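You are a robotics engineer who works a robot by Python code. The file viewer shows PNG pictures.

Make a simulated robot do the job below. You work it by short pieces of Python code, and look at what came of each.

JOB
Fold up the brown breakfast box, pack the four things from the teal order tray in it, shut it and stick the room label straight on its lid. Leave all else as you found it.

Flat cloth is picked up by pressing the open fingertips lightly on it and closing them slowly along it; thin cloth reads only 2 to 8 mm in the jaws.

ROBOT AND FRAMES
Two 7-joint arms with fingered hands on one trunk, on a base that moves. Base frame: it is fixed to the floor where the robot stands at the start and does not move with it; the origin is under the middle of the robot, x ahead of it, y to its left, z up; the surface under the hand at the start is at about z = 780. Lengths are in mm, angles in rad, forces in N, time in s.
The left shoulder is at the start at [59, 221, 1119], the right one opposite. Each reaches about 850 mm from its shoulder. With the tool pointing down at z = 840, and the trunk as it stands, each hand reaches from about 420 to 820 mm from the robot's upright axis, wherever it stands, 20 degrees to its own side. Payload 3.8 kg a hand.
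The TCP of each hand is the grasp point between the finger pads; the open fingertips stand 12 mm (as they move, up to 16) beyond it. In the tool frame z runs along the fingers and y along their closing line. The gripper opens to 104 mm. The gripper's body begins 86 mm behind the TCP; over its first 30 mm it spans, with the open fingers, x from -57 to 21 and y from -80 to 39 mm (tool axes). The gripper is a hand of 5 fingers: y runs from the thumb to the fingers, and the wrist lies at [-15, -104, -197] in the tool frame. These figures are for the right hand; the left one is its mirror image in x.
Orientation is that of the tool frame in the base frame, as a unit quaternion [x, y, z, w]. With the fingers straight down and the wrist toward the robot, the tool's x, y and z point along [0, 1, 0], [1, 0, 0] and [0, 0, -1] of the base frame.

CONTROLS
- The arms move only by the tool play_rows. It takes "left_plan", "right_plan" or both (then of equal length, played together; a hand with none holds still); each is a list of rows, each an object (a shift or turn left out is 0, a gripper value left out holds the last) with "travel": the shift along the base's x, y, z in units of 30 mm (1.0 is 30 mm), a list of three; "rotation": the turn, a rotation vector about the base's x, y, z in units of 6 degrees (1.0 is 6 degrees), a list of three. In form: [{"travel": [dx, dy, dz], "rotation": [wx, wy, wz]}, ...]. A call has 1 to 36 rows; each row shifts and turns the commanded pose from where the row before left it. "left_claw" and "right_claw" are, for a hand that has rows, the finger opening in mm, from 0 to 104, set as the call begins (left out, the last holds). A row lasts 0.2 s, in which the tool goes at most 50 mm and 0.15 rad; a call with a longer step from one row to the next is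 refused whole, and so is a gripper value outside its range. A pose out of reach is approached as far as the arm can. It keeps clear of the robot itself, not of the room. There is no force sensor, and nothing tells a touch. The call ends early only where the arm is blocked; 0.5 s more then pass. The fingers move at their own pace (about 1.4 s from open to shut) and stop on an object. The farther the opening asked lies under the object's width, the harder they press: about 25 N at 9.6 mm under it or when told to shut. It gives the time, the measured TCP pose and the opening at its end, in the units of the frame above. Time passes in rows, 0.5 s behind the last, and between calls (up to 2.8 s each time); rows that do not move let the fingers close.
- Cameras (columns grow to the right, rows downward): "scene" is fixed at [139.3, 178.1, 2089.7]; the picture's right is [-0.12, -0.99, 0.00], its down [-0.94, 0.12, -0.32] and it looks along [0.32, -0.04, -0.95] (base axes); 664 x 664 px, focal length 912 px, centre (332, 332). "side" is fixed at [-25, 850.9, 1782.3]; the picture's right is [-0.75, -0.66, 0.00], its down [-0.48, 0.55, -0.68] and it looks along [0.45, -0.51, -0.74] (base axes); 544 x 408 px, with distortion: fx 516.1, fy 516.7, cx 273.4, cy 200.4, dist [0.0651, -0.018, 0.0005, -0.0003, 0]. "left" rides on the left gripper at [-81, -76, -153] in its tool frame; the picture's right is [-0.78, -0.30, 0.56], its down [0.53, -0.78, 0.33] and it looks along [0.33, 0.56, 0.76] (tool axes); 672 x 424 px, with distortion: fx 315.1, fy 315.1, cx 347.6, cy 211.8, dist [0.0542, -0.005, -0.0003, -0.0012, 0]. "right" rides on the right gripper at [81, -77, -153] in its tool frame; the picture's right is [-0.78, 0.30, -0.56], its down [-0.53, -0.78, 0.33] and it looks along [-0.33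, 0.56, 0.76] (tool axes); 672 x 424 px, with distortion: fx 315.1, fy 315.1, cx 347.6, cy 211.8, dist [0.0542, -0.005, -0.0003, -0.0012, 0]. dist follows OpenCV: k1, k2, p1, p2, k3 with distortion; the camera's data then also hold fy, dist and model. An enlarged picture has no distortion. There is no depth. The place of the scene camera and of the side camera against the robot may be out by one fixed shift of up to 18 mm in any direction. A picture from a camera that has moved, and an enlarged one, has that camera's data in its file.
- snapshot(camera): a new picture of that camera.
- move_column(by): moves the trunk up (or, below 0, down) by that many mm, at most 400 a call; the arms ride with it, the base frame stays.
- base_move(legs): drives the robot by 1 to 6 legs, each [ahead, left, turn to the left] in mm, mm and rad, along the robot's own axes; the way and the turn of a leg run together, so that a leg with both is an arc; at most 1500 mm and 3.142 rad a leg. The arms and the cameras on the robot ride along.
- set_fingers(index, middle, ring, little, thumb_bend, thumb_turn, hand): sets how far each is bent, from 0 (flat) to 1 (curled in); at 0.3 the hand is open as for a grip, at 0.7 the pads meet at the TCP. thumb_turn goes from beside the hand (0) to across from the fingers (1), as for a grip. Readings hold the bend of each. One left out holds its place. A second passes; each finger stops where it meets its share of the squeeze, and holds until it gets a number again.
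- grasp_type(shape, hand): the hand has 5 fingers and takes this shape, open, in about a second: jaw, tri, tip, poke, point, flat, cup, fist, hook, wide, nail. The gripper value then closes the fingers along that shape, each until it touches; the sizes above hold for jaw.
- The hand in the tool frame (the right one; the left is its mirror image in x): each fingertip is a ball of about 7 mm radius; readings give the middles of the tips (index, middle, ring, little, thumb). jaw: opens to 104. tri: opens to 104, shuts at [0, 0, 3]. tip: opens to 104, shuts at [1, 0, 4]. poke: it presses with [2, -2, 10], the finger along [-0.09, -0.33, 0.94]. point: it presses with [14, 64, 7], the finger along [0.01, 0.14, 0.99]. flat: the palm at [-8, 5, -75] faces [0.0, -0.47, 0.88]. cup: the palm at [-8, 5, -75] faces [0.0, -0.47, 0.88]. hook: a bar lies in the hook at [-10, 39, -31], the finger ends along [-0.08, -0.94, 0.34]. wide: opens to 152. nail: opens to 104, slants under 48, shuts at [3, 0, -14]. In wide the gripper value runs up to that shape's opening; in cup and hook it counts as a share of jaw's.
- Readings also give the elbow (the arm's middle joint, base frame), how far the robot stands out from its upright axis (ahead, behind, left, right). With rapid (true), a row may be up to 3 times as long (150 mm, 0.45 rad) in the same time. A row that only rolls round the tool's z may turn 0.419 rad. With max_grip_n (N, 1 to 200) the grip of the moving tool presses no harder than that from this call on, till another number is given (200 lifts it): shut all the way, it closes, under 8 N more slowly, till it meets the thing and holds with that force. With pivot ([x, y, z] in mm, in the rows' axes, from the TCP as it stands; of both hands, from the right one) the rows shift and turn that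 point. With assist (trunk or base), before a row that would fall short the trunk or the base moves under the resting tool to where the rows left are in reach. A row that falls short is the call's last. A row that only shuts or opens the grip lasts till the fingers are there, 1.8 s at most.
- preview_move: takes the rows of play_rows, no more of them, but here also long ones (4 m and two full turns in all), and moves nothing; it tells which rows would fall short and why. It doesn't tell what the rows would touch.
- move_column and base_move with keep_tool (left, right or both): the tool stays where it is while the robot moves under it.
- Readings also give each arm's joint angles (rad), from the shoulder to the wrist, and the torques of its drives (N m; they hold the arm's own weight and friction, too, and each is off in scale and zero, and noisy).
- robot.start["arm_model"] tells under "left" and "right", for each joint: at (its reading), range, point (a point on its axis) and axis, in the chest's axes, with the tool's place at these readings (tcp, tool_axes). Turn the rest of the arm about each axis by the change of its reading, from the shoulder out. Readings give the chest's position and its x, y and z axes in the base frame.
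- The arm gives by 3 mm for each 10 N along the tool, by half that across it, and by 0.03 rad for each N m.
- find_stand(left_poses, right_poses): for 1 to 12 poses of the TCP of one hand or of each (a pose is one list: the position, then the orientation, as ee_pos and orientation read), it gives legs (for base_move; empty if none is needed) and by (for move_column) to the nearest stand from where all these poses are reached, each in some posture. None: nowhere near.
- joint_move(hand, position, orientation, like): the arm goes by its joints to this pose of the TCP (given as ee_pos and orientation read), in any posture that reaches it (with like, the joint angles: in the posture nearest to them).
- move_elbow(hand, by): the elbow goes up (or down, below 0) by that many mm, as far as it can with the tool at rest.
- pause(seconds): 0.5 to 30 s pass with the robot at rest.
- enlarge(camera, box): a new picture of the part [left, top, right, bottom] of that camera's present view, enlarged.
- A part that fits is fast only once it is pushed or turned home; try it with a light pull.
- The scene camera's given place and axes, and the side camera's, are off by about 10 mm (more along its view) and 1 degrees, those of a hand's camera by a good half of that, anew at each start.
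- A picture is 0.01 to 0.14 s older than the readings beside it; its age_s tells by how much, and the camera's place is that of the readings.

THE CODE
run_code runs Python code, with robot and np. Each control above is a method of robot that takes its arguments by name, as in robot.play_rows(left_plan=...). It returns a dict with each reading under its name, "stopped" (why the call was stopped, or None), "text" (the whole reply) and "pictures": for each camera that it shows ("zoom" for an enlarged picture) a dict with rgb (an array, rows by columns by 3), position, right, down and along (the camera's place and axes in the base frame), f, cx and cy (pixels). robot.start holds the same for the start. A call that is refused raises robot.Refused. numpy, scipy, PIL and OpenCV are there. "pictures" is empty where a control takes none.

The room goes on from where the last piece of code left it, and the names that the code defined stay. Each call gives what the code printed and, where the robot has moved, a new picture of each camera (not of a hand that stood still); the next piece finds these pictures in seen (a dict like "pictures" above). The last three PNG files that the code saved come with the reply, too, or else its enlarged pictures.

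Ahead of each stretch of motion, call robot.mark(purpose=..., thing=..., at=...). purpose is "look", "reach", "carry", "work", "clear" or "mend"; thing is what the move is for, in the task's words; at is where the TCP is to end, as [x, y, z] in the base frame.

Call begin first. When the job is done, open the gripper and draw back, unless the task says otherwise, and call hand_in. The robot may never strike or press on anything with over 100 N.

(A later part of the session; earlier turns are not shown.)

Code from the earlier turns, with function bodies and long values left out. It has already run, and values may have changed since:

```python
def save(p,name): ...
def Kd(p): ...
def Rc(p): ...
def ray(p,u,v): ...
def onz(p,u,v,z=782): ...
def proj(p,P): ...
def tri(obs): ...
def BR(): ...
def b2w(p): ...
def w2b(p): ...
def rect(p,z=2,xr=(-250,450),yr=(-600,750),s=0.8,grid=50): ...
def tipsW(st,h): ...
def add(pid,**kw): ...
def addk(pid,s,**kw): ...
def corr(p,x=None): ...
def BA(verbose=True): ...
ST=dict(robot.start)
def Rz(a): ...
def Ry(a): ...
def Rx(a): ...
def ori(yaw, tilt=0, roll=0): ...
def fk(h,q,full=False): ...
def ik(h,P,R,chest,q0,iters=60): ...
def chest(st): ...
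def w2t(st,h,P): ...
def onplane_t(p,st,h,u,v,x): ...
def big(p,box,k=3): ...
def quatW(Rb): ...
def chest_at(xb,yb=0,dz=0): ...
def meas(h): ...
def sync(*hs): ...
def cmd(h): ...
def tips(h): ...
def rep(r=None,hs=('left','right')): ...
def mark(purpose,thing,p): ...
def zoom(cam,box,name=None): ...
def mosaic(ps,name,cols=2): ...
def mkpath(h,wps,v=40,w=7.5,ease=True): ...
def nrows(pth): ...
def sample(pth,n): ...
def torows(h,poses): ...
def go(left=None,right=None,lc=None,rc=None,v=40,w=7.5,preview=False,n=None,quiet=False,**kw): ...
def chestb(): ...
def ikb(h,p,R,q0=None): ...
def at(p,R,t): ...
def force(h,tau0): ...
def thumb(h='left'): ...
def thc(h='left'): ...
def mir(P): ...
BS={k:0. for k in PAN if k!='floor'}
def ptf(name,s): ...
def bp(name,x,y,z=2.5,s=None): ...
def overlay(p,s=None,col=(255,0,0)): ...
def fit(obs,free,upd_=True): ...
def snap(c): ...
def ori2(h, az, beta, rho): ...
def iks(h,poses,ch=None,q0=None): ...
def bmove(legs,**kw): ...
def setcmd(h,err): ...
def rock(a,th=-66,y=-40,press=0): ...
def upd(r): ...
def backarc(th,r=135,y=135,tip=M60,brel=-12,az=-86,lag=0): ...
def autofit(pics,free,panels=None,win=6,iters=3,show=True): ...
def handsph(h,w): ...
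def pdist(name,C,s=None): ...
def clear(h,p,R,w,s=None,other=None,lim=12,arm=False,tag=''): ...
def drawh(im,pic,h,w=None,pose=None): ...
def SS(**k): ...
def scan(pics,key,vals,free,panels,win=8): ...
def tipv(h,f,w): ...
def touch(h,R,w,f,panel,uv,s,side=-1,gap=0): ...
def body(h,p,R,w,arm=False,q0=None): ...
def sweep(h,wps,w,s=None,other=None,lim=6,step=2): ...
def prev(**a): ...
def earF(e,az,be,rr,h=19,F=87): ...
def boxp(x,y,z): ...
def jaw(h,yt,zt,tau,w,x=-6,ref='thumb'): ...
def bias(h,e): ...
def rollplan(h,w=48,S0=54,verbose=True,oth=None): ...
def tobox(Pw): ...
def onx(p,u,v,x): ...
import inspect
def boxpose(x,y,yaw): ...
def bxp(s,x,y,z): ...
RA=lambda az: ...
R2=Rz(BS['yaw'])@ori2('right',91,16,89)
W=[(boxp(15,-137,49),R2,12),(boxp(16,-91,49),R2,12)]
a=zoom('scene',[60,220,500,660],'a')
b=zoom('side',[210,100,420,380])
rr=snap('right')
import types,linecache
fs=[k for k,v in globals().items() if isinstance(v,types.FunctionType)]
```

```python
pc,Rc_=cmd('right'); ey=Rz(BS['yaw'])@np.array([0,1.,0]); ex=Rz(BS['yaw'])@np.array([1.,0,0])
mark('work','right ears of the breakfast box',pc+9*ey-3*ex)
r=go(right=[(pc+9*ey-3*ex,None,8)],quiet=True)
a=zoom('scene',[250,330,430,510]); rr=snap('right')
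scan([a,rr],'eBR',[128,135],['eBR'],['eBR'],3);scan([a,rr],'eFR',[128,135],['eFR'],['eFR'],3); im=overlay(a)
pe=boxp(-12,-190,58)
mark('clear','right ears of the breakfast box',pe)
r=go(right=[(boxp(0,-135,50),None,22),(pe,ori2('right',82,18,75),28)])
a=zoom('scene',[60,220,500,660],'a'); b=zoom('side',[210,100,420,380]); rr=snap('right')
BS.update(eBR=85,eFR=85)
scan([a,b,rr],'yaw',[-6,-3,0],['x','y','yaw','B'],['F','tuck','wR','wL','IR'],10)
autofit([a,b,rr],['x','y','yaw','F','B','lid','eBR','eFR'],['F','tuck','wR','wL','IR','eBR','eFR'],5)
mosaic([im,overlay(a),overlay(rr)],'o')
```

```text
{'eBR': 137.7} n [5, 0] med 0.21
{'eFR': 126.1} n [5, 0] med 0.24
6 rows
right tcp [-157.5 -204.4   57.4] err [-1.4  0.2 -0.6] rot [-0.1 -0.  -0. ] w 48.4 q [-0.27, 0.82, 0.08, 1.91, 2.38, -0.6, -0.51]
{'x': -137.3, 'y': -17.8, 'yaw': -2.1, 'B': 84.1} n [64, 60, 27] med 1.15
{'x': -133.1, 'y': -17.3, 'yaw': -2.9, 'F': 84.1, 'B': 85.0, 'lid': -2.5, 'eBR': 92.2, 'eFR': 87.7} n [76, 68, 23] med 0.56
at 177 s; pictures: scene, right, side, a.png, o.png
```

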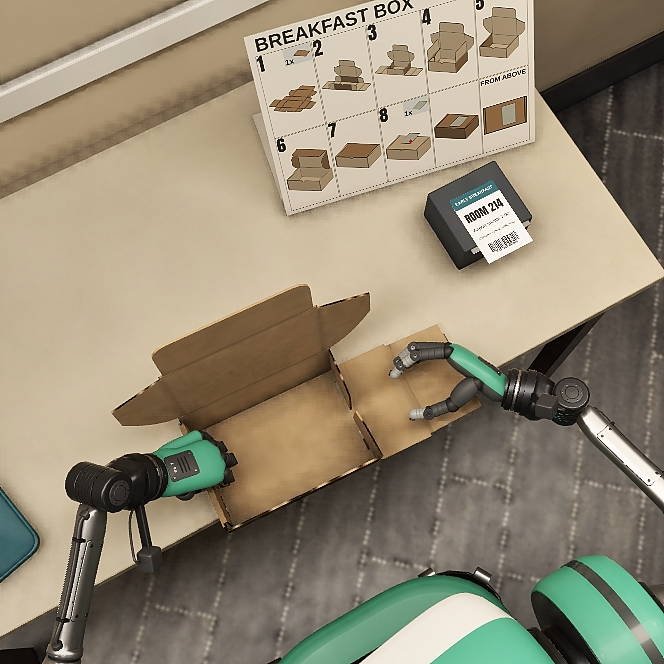

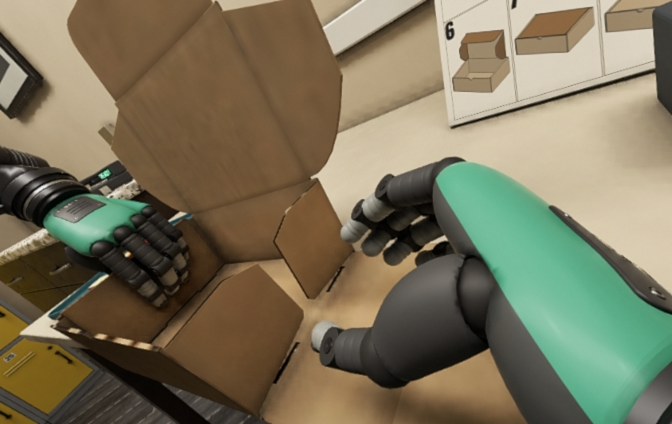

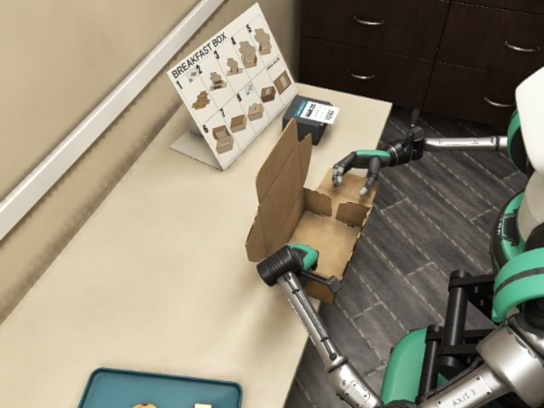

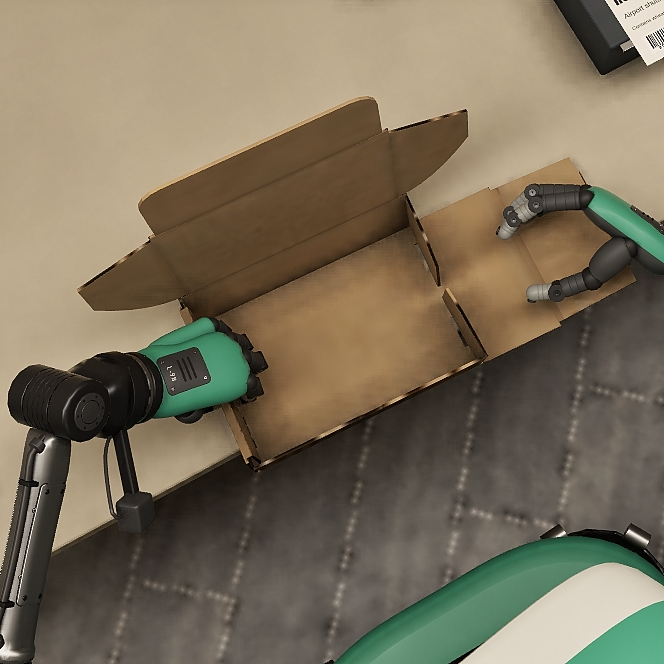

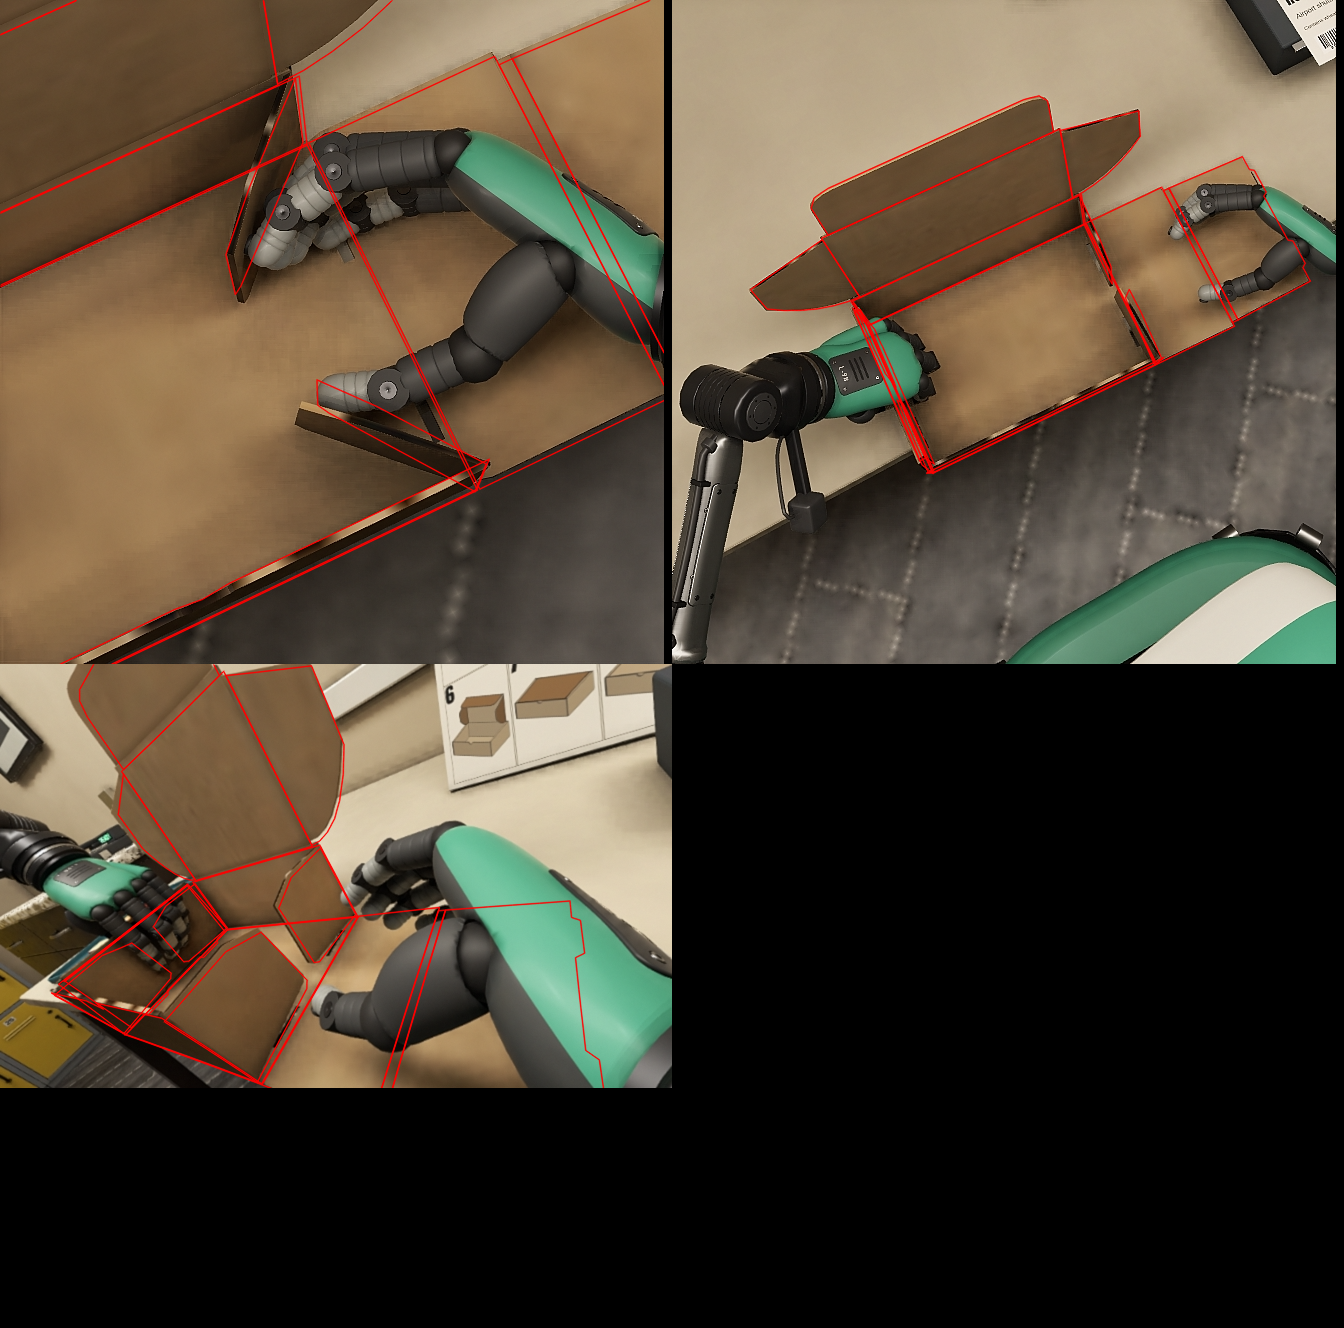

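```python
BS.update(eFR=90,eBR=89)
Rh=ori(-90+BS['yaw'],1); ph=boxp(8,46,0)+[0,0,14]
clear('left',ph,Rh,76,lim=12); oth=body('left',ph,Rh,76,True)
pl,Rl=cmd('left')
Lp=[(pl+[0,0,40],None,16),(boxp(0,112,108),Rh,30),(boxp(6,52,108),None,30),(ph+[0,0,30],None,30),(ph+[0,0,6],None,14),(ph+[0,0,-9],None,5)]
sweep('left',Lp[:-1],[10,76],lim=8); iks('left',[(Lp[1][0],Rh),(ph,Rh)])
wl=90; P1=[]
for a_,az,be,x,y in [(0,66,22,-55,268),(15,68,22,-55,268),(32,74,22,-50,268),(50,80,22,-40,268),(70,86,24,-28,268),(92,90,26,-20,266)]:
    s=SS(SR=min(a_,90),spR=max(0,a_-90)*2,IR=0); R=ori2('right',az+BS['yaw'],be,0)
    p,R=touch('right',R,wl,'thumb','IR',(x,-y),s); P1.append((p,R)); clear('right',p,R,wl,s,oth,arm=True,tag=str(a_))
iks('right',P1)
TR=tipv('right','thumb',wl); R1=P1[0][1]; t1=P1[0][0]+R1@TR; print(t1,bp('IR',-71,-289))
Rr=[(at((-238,-262,36),ori2('right',70,20,28),TR),ori2('right',70,20,28),34),(at((-252,-280,2),R1,TR),R1,22),(at((-244,-280,-34),R1,TR),None,16),(P1[0][0]+[0,0,-14],None,16)]
sweep('right',Rr,[48,90],lim=14); iks('right',[(Rr[0][0],Rr[0][1])]+[(w[0],R1) for w in Rr[1:]])
prev(left=Lp,right=Rr)
```

```text
left [-122.8   28.2   14. ] ['floor:thumbtip 1', 'IL:thumb1 10', 'table:thumbtip 4']
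sweep left 11 {'eFL': (4, 'thumbtip', 0), 'eBL': (7, 'middletip', 0), 'SL': (0, 'thumbtip', 0), 'IL': (1, 'indextip', 0), 'floor': (7, 'thumbtip', 10)}
[-127.5   94.5  108. ] [1.23, 0.8, -1.02, 1.75, 1.73, -1.32, -0.82] 0.0 0.0 elbow [-349.5  416.5  243.8] wrist [-107.2  201.6  303.5]
[-122.8   28.2   14. ] [1.11, 0.6, -1.12, 1.61, 1.54, -1.17, -0.84] 0.0 0.0 elbow [-335.1  368.1  199.4] wrist [-102.5  135.3  209.4]
0 right [-193.6 -267.    22.7] ['IR:thumb1 -0']
15 right [-194.2 -266.6   71.2] ['IR:thumb1 -0']
32 right [-190.  -250.1  120.1] ['IR:thumb1 -0']
50 right [-180.2 -219.3  160.6] ['IR:thumbtip 0']
70 right [-167.6 -174.3  188.6] ['IR:thumbtip 0']
92 right [-158.1 -117.6  198.3] ['IR:thumbtip -0']
[-193.6 -267.    22.7] [0.01, 0.28, 0.48, 1.48, 2.15, -1.61, -1.67] 0.0 0.0 elbow [-562.4 -313.4   62.3] wrist [-280.5 -471.8   -0.3]
[-194.2 -266.6   71.2] [0.0, 0.3, 0.51, 1.62, 2.17, -1.59, -1.53] 0.0 0.0 elbow [-563.8 -319.    64.3] wrist [-273.9 -474.4   48.2]
[-190.  -250.1  120.1] [0.06, 0.34, 0.48, 1.7, 2.2, -1.59, -1.39] 0.0 0.0 elbow [-546.4 -329.9   67.8] wrist [-247.6 -465.1   97.1]
[-180.2 -219.3  160.6] [0.16, 0.36, 0.4, 1.75, 2.2, -1.57, -1.27] 0.0 0.0 elbow [-519.5 -333.3   70.2] wrist [-215.  -439.1  137.7]
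[-167.6 -174.3  188.6] [0.27, 0.38, 0.27, 1.78, 2.16, -1.53, -1.18] 0.0 0.0 elbow [-487.3 -334.2   75.4] wrist [-179.3 -397.1  173.4]
[-158.1 -117.6  198.3] [0.36, 0.36, 0.11, 1.79, 2.1, -1.46, -1.15] 0.0 0.0 elbow [-463.1 -324.8   77.8] wrist [-154.2 -341.2  190.9]
[-201.4 -282.3  -27. ] [-218.4 -302.4    4.8]
sweep right 16 {'IR': (12, 'thumb1', 14)}
[-210.3 -257.9   80.5] [-0.13, 0.17, 0.58, 1.81, 2.1, -1.41, -1.07] 0.0 0.0 elbow [-603.9 -286.8   60.5] wrist [-318.9 -451.8   54.6]
[-244.2 -264.7   51.7] [-0.17, 0.24, 0.56, 1.71, 2.21, -1.6, -1.6] 0.0 0.0 elbow [-614.  -305.5   68.1] wrist [-331.2 -469.5   28.7]
[-236.2 -264.7   15.7] [-0.13, 0.26, 0.52, 1.57, 2.2, -1.63, -1.7] 0.0 0.0 elbow [-600.8 -308.2   65.9] wrist [-323.2 -469.5   -7.3]
[-193.6 -267.     8.7] [0.02, 0.28, 0.47, 1.43, 2.15, -1.63, -1.71] 0.0 0.0 elbow [-559.1 -313.7   62.2] wrist [-280.5 -471.8  -14.3]
every row is in reach
at 177 s; pictures: scene, side
```

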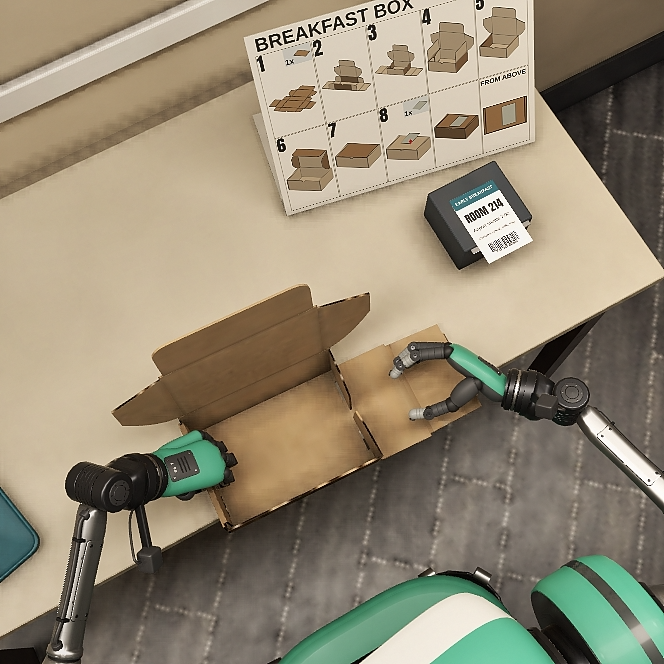

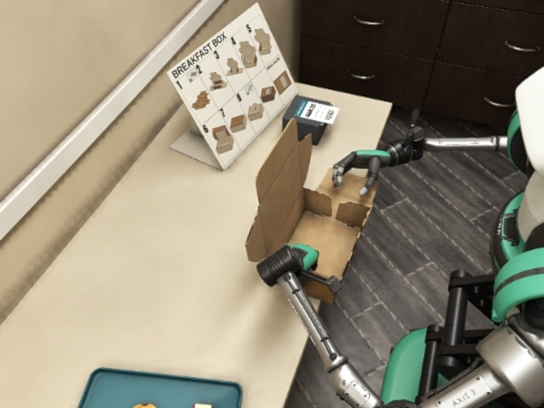

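```python
mark('reach','right side flap of the breakfast box',Rr[-1][0])
r=go(left=Lp,right=Rr,lc=76,rc=90)
print(tobox(b2w(tips('left'))),tips('right')[4],ST['right_fingertips'])
a=zoom('scene',[60,220,500,660],'a'); b=zoom('side',[210,100,420,380],'b'); rr=snap('right'); ll=snap('left')
autofit([a,b,rr],['x','y','yaw','F','B','lid','eBR','eFR'],['F','tuck','wR','wL','IR','eBR','eFR'],5)
mosaic([overlay(a),overlay(rr)],'o')
```

```text
16 rows
left tcp [-124.2   27.2   14. ] err [-1.4 -1.   9. ] rot [ 0.3 -0.4 -0.1] w 75.4 q [0.95, 0.51, -0.9, 1.62, 1.38, -1.32, -0.85]
right tcp [-195.  -266.9    9.3] err [-1.4  0.1  0.6] rot [0.1 0.  0.1] w 92.1 q [-0.05, 0.44, 0.32, 1.42, 2.34, -1.51, -1.8]
[[ 1.3 -0.9 10.8]
 [17.7  0.9 12.2]
 [33.3  0.5 14.7]
 [49.1 -2.4 29.2]
 [ 6.1 91.9 10.8]] [-202.5 -282.1  -41.6] [[6.0, 51.5, 4.7], [-11.0, 52.3, 3.4], [-27.5, 51.8, 0.5], [-42.8, 51.7, -16.1], [-0.2, -53.6, 3.3]]
{'x': -137.5, 'y': -9.6, 'yaw': -1.6, 'F': 82.9, 'B': 84.3, 'lid': -0.4, 'eBR': 87.7, 'eFR': 83.2} n [20, 46, 26] med 0.53
at 181 s; pictures: scene, right, left, side, a.png, b.png, o.png
```

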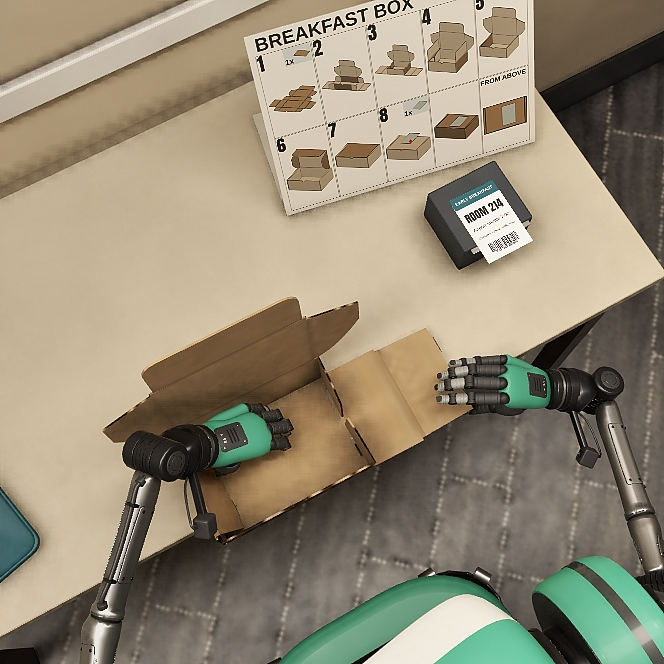

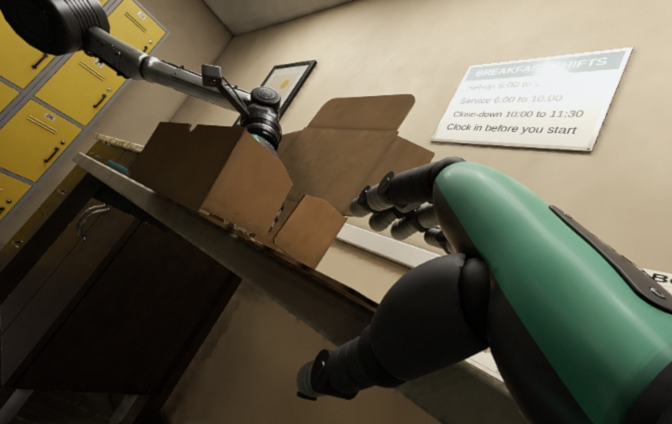

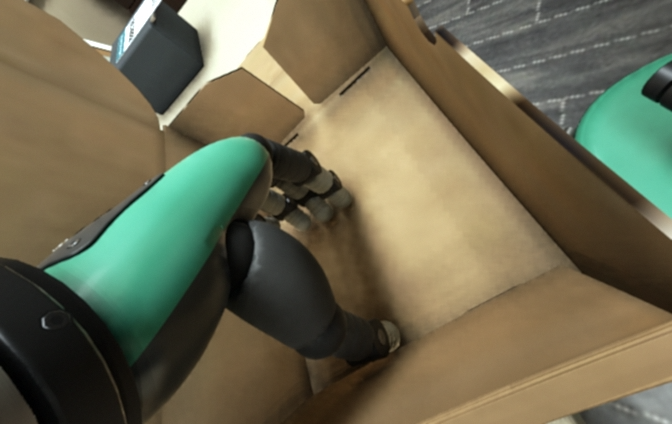

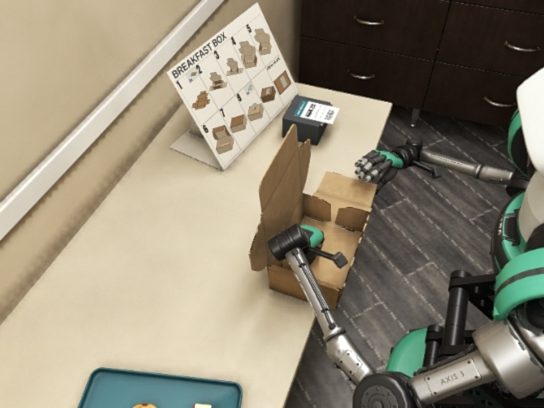

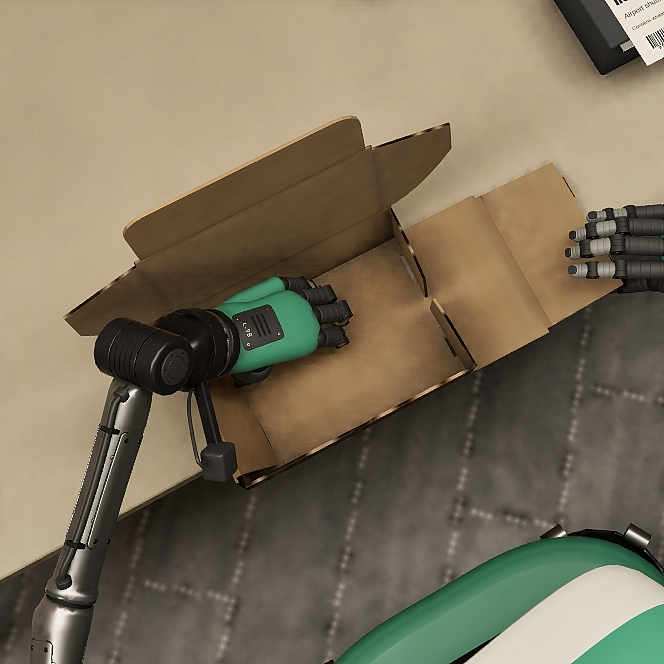

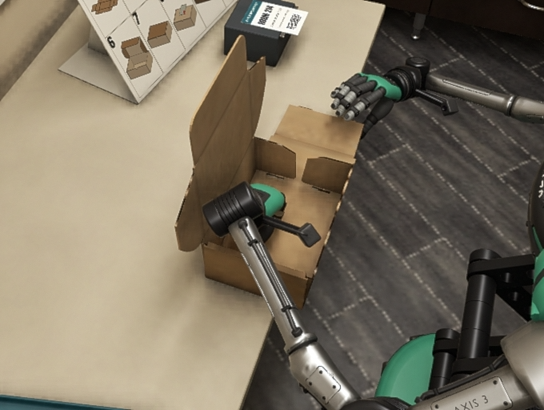

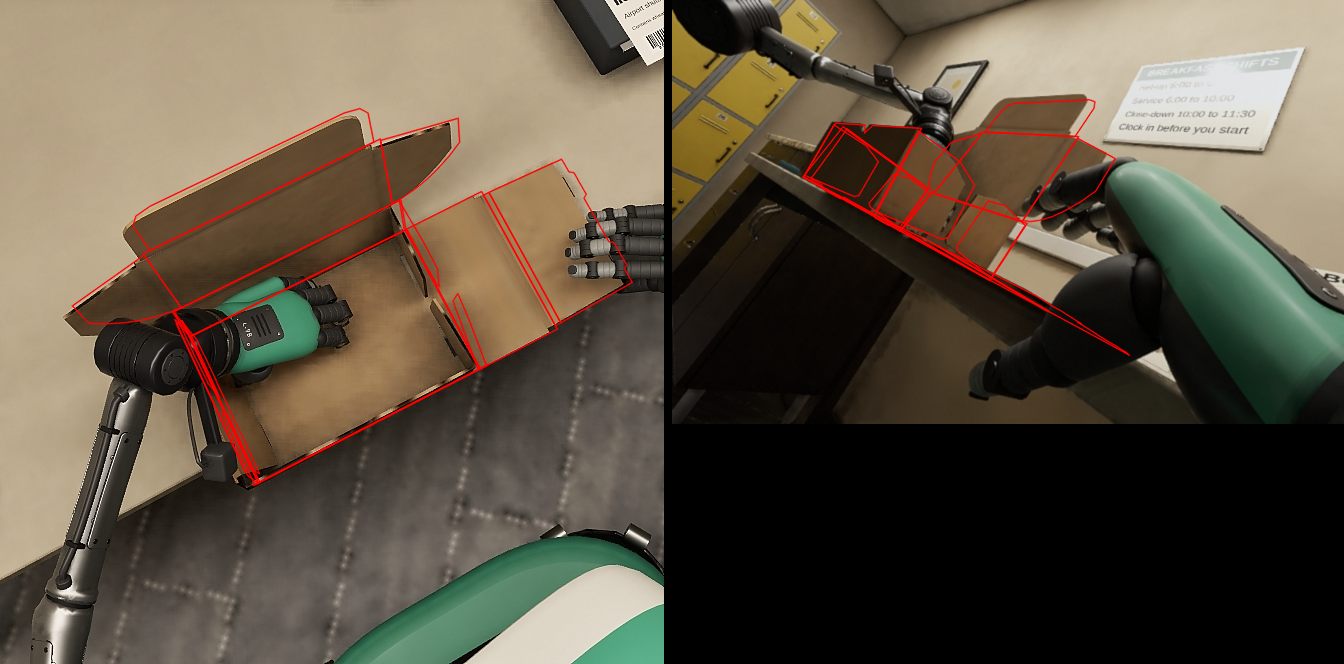

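```python
BS.update(x=-137,y=-3,yaw=-1.5,B=85,lid=-2.5,F=84)
scan([a,b],'yaw',[-3,-1.5,0],['x','y','yaw','B'],['F','tuck','wR','wL','IR'],10)
autofit([a,b,rr],['x','y','yaw','F','B','lid','eBR','eFR'],['F','tuck','wR','wL','IR','eBR','eFR'],5)
print(tobox(b2w(tips('left'))))
d=zoom('scene',[165,420,295,550],'d'); e=zoom('left',[300,200,672,424],'e')
mosaic([overlay(d),overlay(e)],'o')
```

```text
{'x': -139.3, 'y': -1.6, 'yaw': -1.0, 'B': 86.0} n [65, 65] med 0.53
{'x': -140.0, 'y': -2.2, 'yaw': -0.9, 'F': 84.5, 'B': 85.3, 'lid': -1.7, 'eBR': 92.3, 'eFR': 91.2} n [74, 70, 35] med 0.52
[[  8.4 -15.9  10.8]
 [ 24.9 -14.7  12.2]
 [ 40.4 -15.6  14.7]
 [ 56.1 -19.   29.2]
 [ 16.3  76.6  10.8]]
at 181 s; pictures: d.png, e.png, o.png
```

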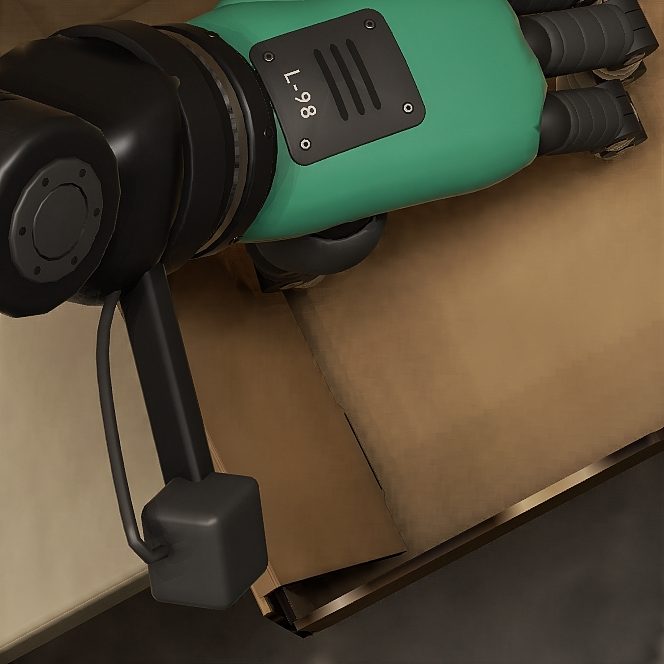

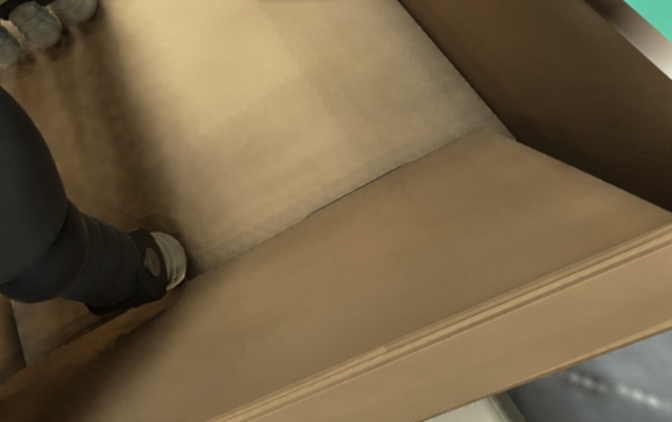

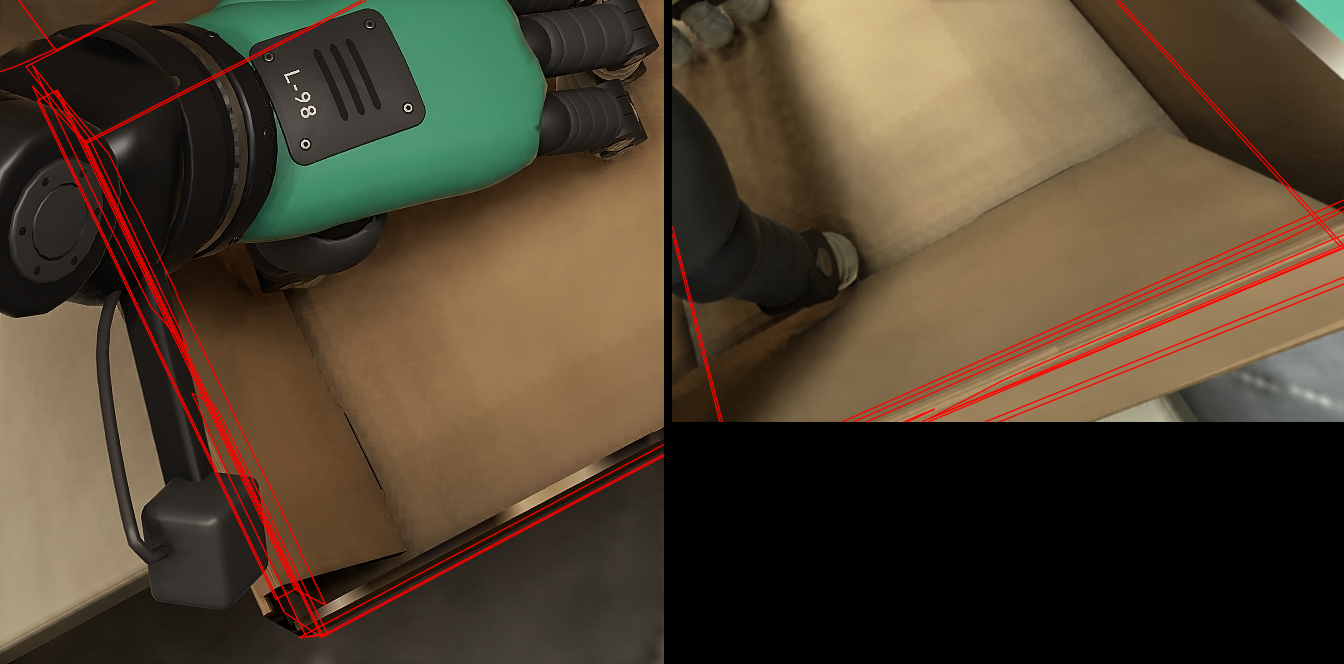

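```python
c1=zoom('scene',[195,490,255,550],'c1'); c2=zoom('side',[262,272,352,320],'c2'); c3=zoom('right',[120,110,260,230],'c3')
```

```text
at 181 s; pictures: c1.png, c2.png, c3.png
```

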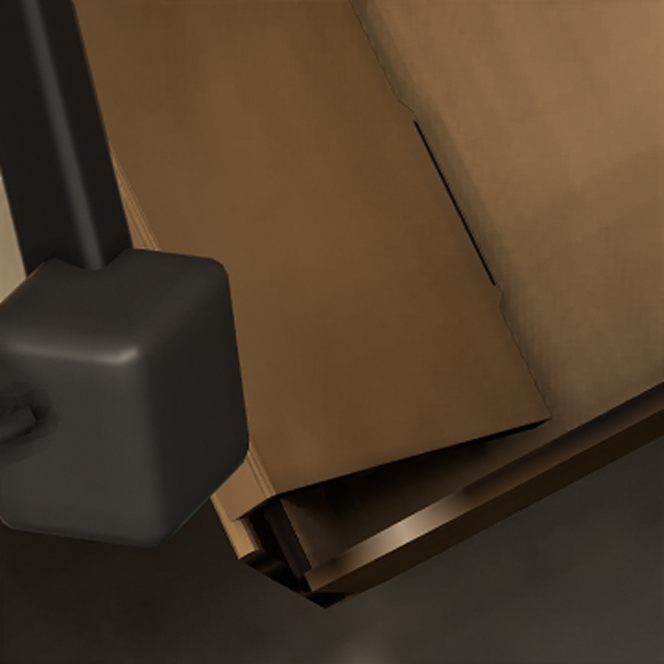

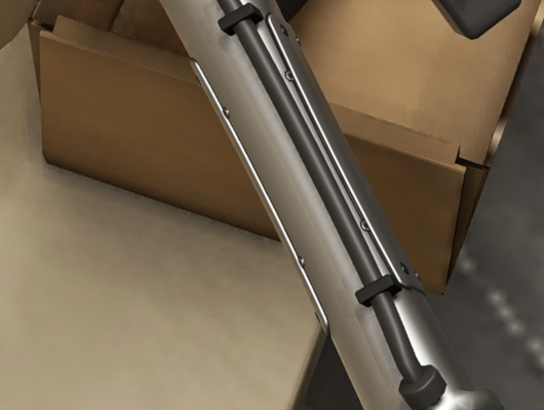

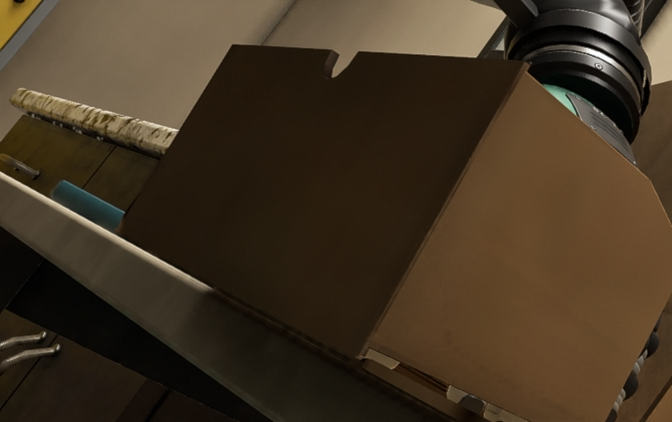

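```python
def T(*obs):
    r=tri([(corr(p),u,v) for p,u,v in obs]); return r
for nm,o in (('spine inner',((c1,272,492),(c2,460,143))),('spine outer',((c1,235,519),(c2,456,163))),('wall top',((c1,238,557),(c2,465,168)))):
    r=T(*o); print(nm,r, tobox(r[0] if isinstance(r,tuple) else r))
e2=zoom('left',[450,270,672,424],'e2')
for nm,u,v in (('flap corner',550,419),('tab a',414,122),('tab b',494,284)):
    o,d=ray(corr(c1),u,v)
    for z in (4,8,12): 
        t=(b2w([0,0,z])[2]-o[2])/d[2]; print(nm,z,tobox(o+t*d))
```

```text
spine inner (array([256.5, 317.6, 872. ]), [0.2, 0.2]) [-72.3 115.1  92. ]
spine outer (array([254.1, 322.6, 868. ]), [0.4, 0.4]) [-72.8 120.7  88. ]
wall top (array([249.9, 322.7, 869. ]), [0.0, 0.0]) [-76.7 122.2  89. ]
flap corner 4 [-68.4  86.1   4. ]
flap corner 8 [-68.9  85.9   8. ]
flap corner 12 [-69.4  85.7  12. ]
tab a 4 [-26.3  85.1   4. ]
tab a 8 [-27.   84.9   8. ]
tab a 12 [-27.6  84.7  12. ]
tab b 4 [-49.7  85.    4. ]
tab b 8 [-50.3  84.8   8. ]
tab b 12 [-50.9  84.6  12. ]
at 181 s; pictures: e2.png
```

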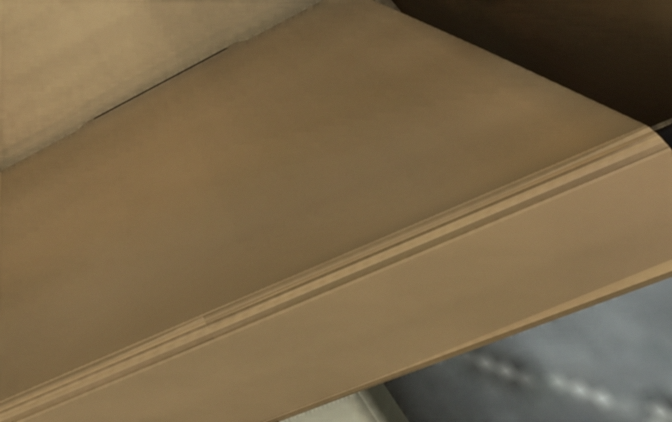

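```python
c4=zoom('scene',[305,345,435,475],'c4'); c5=zoom('side',[295,165,385,245],'c5'); c6=zoom('left',[150,0,400,170],'c6')
```

```text
at 181 s; pictures: c4.png, c5.png, c6.png
```

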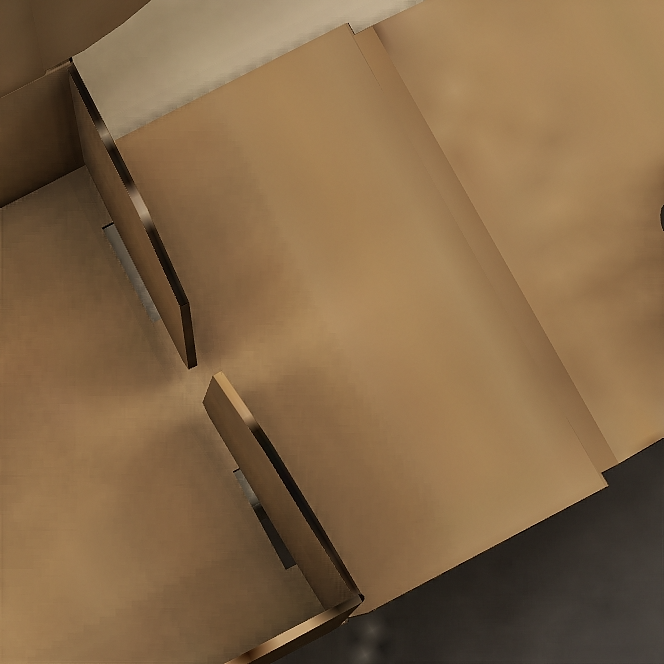

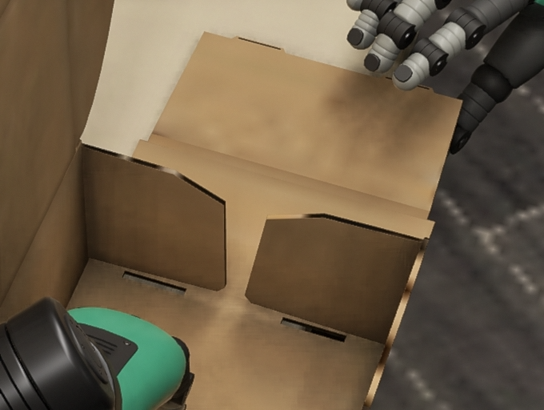

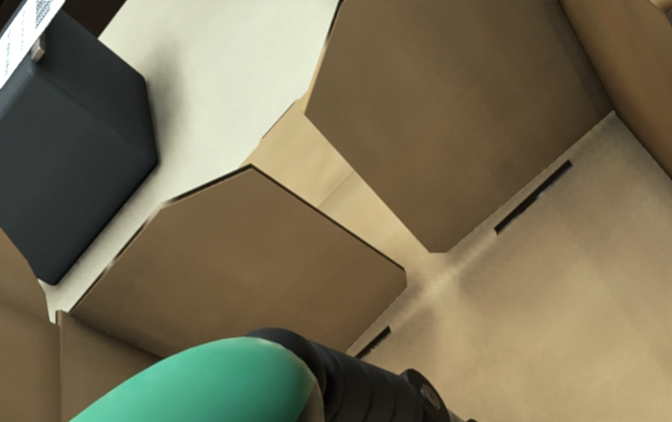

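```python
for nm,o in (('B shoulder',((c5,178,173),(c6,163,205),(c4,143,220))),('B outer top',((c5,225,203),(c6,251,166),(c4,186,305))),('B outer bot',((c5,225,286),(c6,405,270))),
 ('F shoulder',((c5,324,214),(c4,252,422))),('F outer top',((c5,267,219),(c4,217,374),(c6,305,110))),('F outer bot',((c5,245,296),(c6,428,252),(c4,203,402))),
 ('slot a',((c4,233,471),(c5,281,323),(c6,498,235))),('slot b',((c4,287,569),(c5,344,341),(c6,573,166))),('side back',((c4,348,24),(c5,138,140))),('side front',((c4,607,485),(c5,434,221))),('B root',((c5,82,145),(c6,66,313),(c4,73,62)))):
    r=T(*o); print(nm,r[1], tobox(r[0]))
for nm,u,v in (('hinge f',360,617),('side f',607,485),('side f2',601,472),('spine f',618,464),('side b',348,24),('spine b0',354,34),('spine b',372,26),('slot a',233,471),('slot a2',245,466),('slot b',287,569),('slot b2',298,564)):
    o,d=ray(corr(c4),u,v); t=(b2w([0,0,2.8])[2]-o[2])/d[2]; print(nm,tobox(o+t*d))
```

```text
B shoulder [3.2, 4.1, 1.3] [  37.3 -110.7   82.4]
B outer top [2.7, 3.9, 1.4] [  13.1 -111.2   71.6]
B outer bot [2.9, 2.9] [   7.9 -110.2   15. ]
F shoulder [4.1, 4.1] [ -32.4 -109.7   87.9]
F outer top [2.4, 1.1, 3.3] [  -8.1 -109.8   71.3]
F outer bot [2.7, 3.8, 1.1] [  -3.  -108.3   14.8]
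slot a [1.1, 2.9, 3.7] [ -22.4 -108.3    2. ]
slot b [1.6, 2.8, 3.8] [ -54.  -109.2    1.3]
side back [0.0, 0.0] [  78.2 -200.6    2.3]
side front [0.6, 0.6] [ -77.8 -199.9    4.8]
B root [2.5, 3.3, 0.9] [  85.6 -114.    80.8]
hinge f [ -77.2 -120.     2.8]
side f [ -76.9 -200.3    2.8]
side f2 [ -72.9 -200.7    2.8]
spine f [ -73.1 -206.1    2.8]
side b [  78.1 -200.5    2.8]
spine b0 [  74.5 -200.6    2.8]
spine b [  74.2 -206.4    2.8]
slot a [ -23.6 -107.9    2.8]
slot a2 [ -23.9 -111.6    2.8]
slot b [ -55.6 -108.2    2.8]
slot b2 [ -55.8 -111.6    2.8]
at 181 s; pictures: none, as the robot has not moved
```

```python
BS.update(y=-1.0,spL=55,IL=104); oth=body('left',*meas('left'),76,True)
P1=[]
for a_,az,be,x,y in [(0,66,22,-55,268),(15,68,22,-55,268),(32,74,22,-50,268),(50,80,22,-40,268),(70,86,24,-28,268),(92,90,26,-20,266)]:
    s=SS(SR=min(a_,90),spR=max(0,a_-90)*2,IR=0); R=ori2('right',az+BS['yaw'],be,0)
    p,R=touch('right',R,wl,'thumb','IR',(x,-y),s); P1.append((p,R)); clear('right',p,R,wl,s,oth,arm=True,tag=str(a_))
s=SS(SR=90,spR=10,IR=10); R=ori2('right',91+BS['yaw'],28,0); pe=touch('right',R,wl,'thumb','IR',(-16,-266),s); clear('right',*pe,wl,s,oth,arm=True)
mark('work','right side wall of the breakfast box',pe[0])
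r=go(right=[(P1[0][0]+[0,0,-5],P1[0][1],12),(P1[1][0],P1[1][1],18)]+[(p,R_,22) for p,R_ in P1[2:]]+[(pe[0],pe[1],14)])
BS.update(SR=90,spR=10,IR=10,eFR=90,eBR=90)
a=zoom('scene',[60,220,500,660]); b=zoom('side',[210,100,420,380]); rr=snap('right')
c5=zoom('side',[290,140,390,240],'c5'); c6=zoom('left',[120,0,420,190],'c6')
mosaic([overlay(a),overlay(b)],'o')
```

```text
0 right [-192.1 -252.5   22.7] ['IR:thumb1 -0']
15 right [-192.7 -252.2   71.2] ['IR:thumb1 -0']
32 right [-189.1 -235.6  120.1] ['IR:thumb1 -0']
50 right [-180.4 -204.4  160.6] ['IR:thumbtip -0']
70 right [-169.3 -159.   188.6] ['IR:thumbtip -0']
92 right [-161.7 -102.1  198.3] ['IR:thumbtip -0']
 right [-157.8  -83.6  196.4] ['IR:thumbtip 0']
17 rows
right tcp [-160.6  -84.3  196.7] err [-2.8 -0.7  0.3] rot [0.  0.1 0.1] w 88.2 q [0.42, 0.56, -0.13, 1.79, 2.25, -1.28, -1.24]
at 185 s; pictures: scene, right, side, c5.png, c6.png, o.png
```

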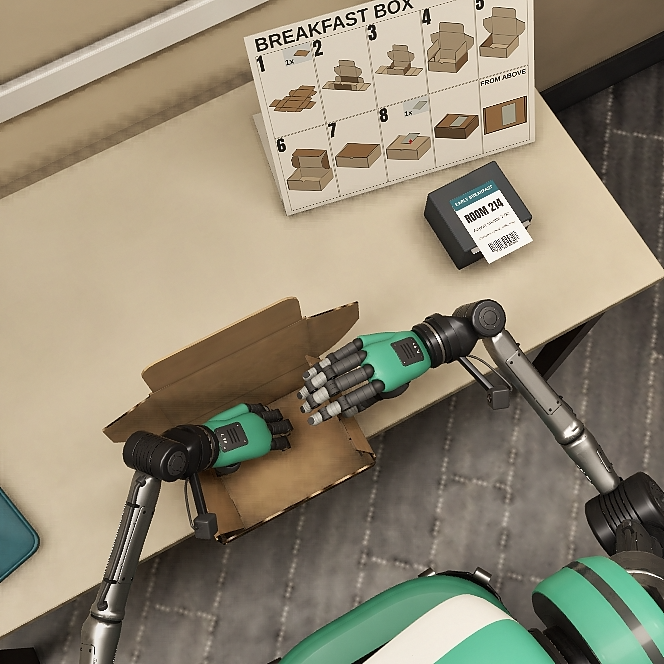

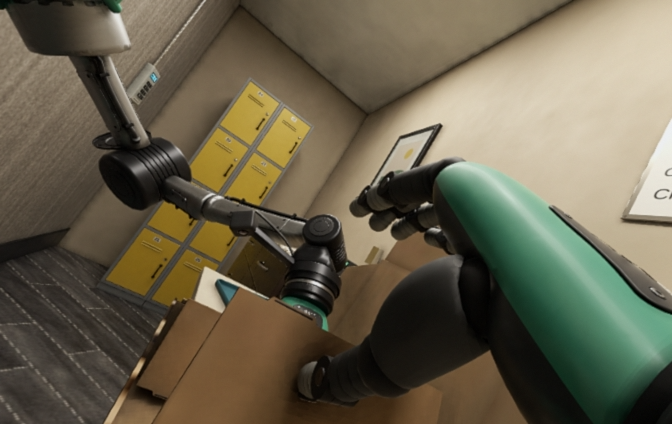

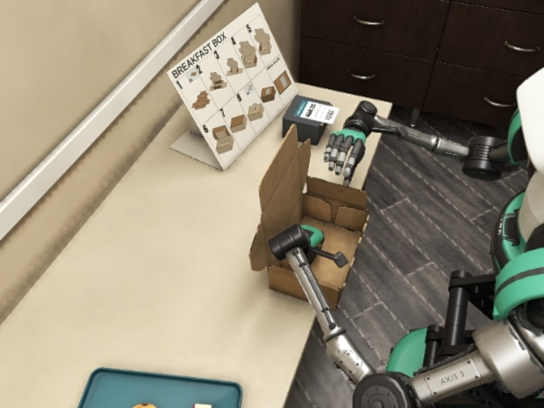

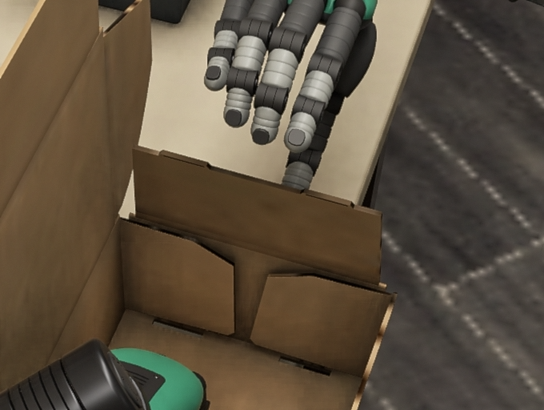

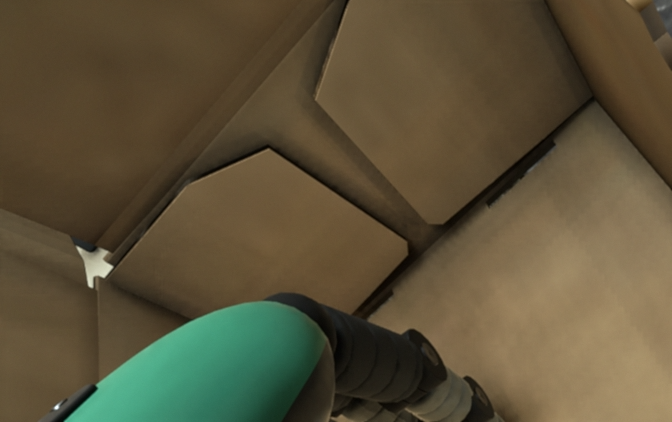

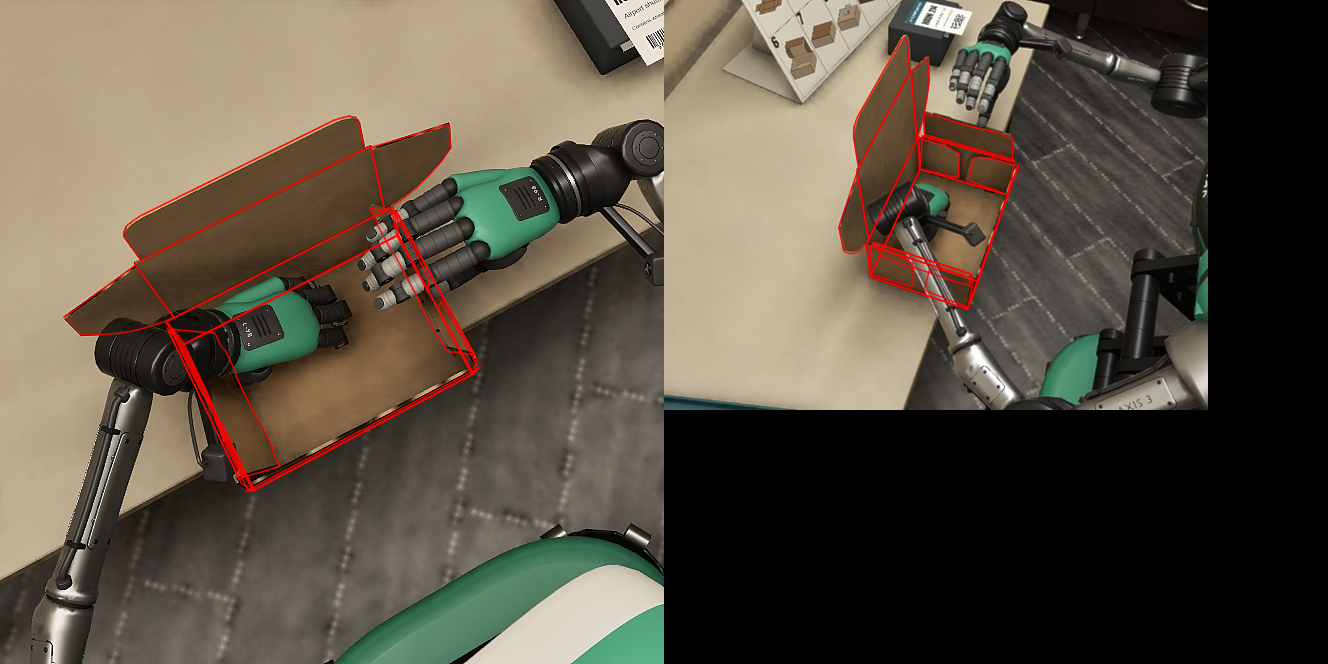

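```python
c6=zoom('left',[150,50,260,135],'c6'); c5=zoom('side',[306,184,372,224],'c5')
im=overlay(c6); im2=overlay(c5); mosaic([im,im2],'o')
```

```text
at 185 s; pictures: c6.png, c5.png, o.png
```

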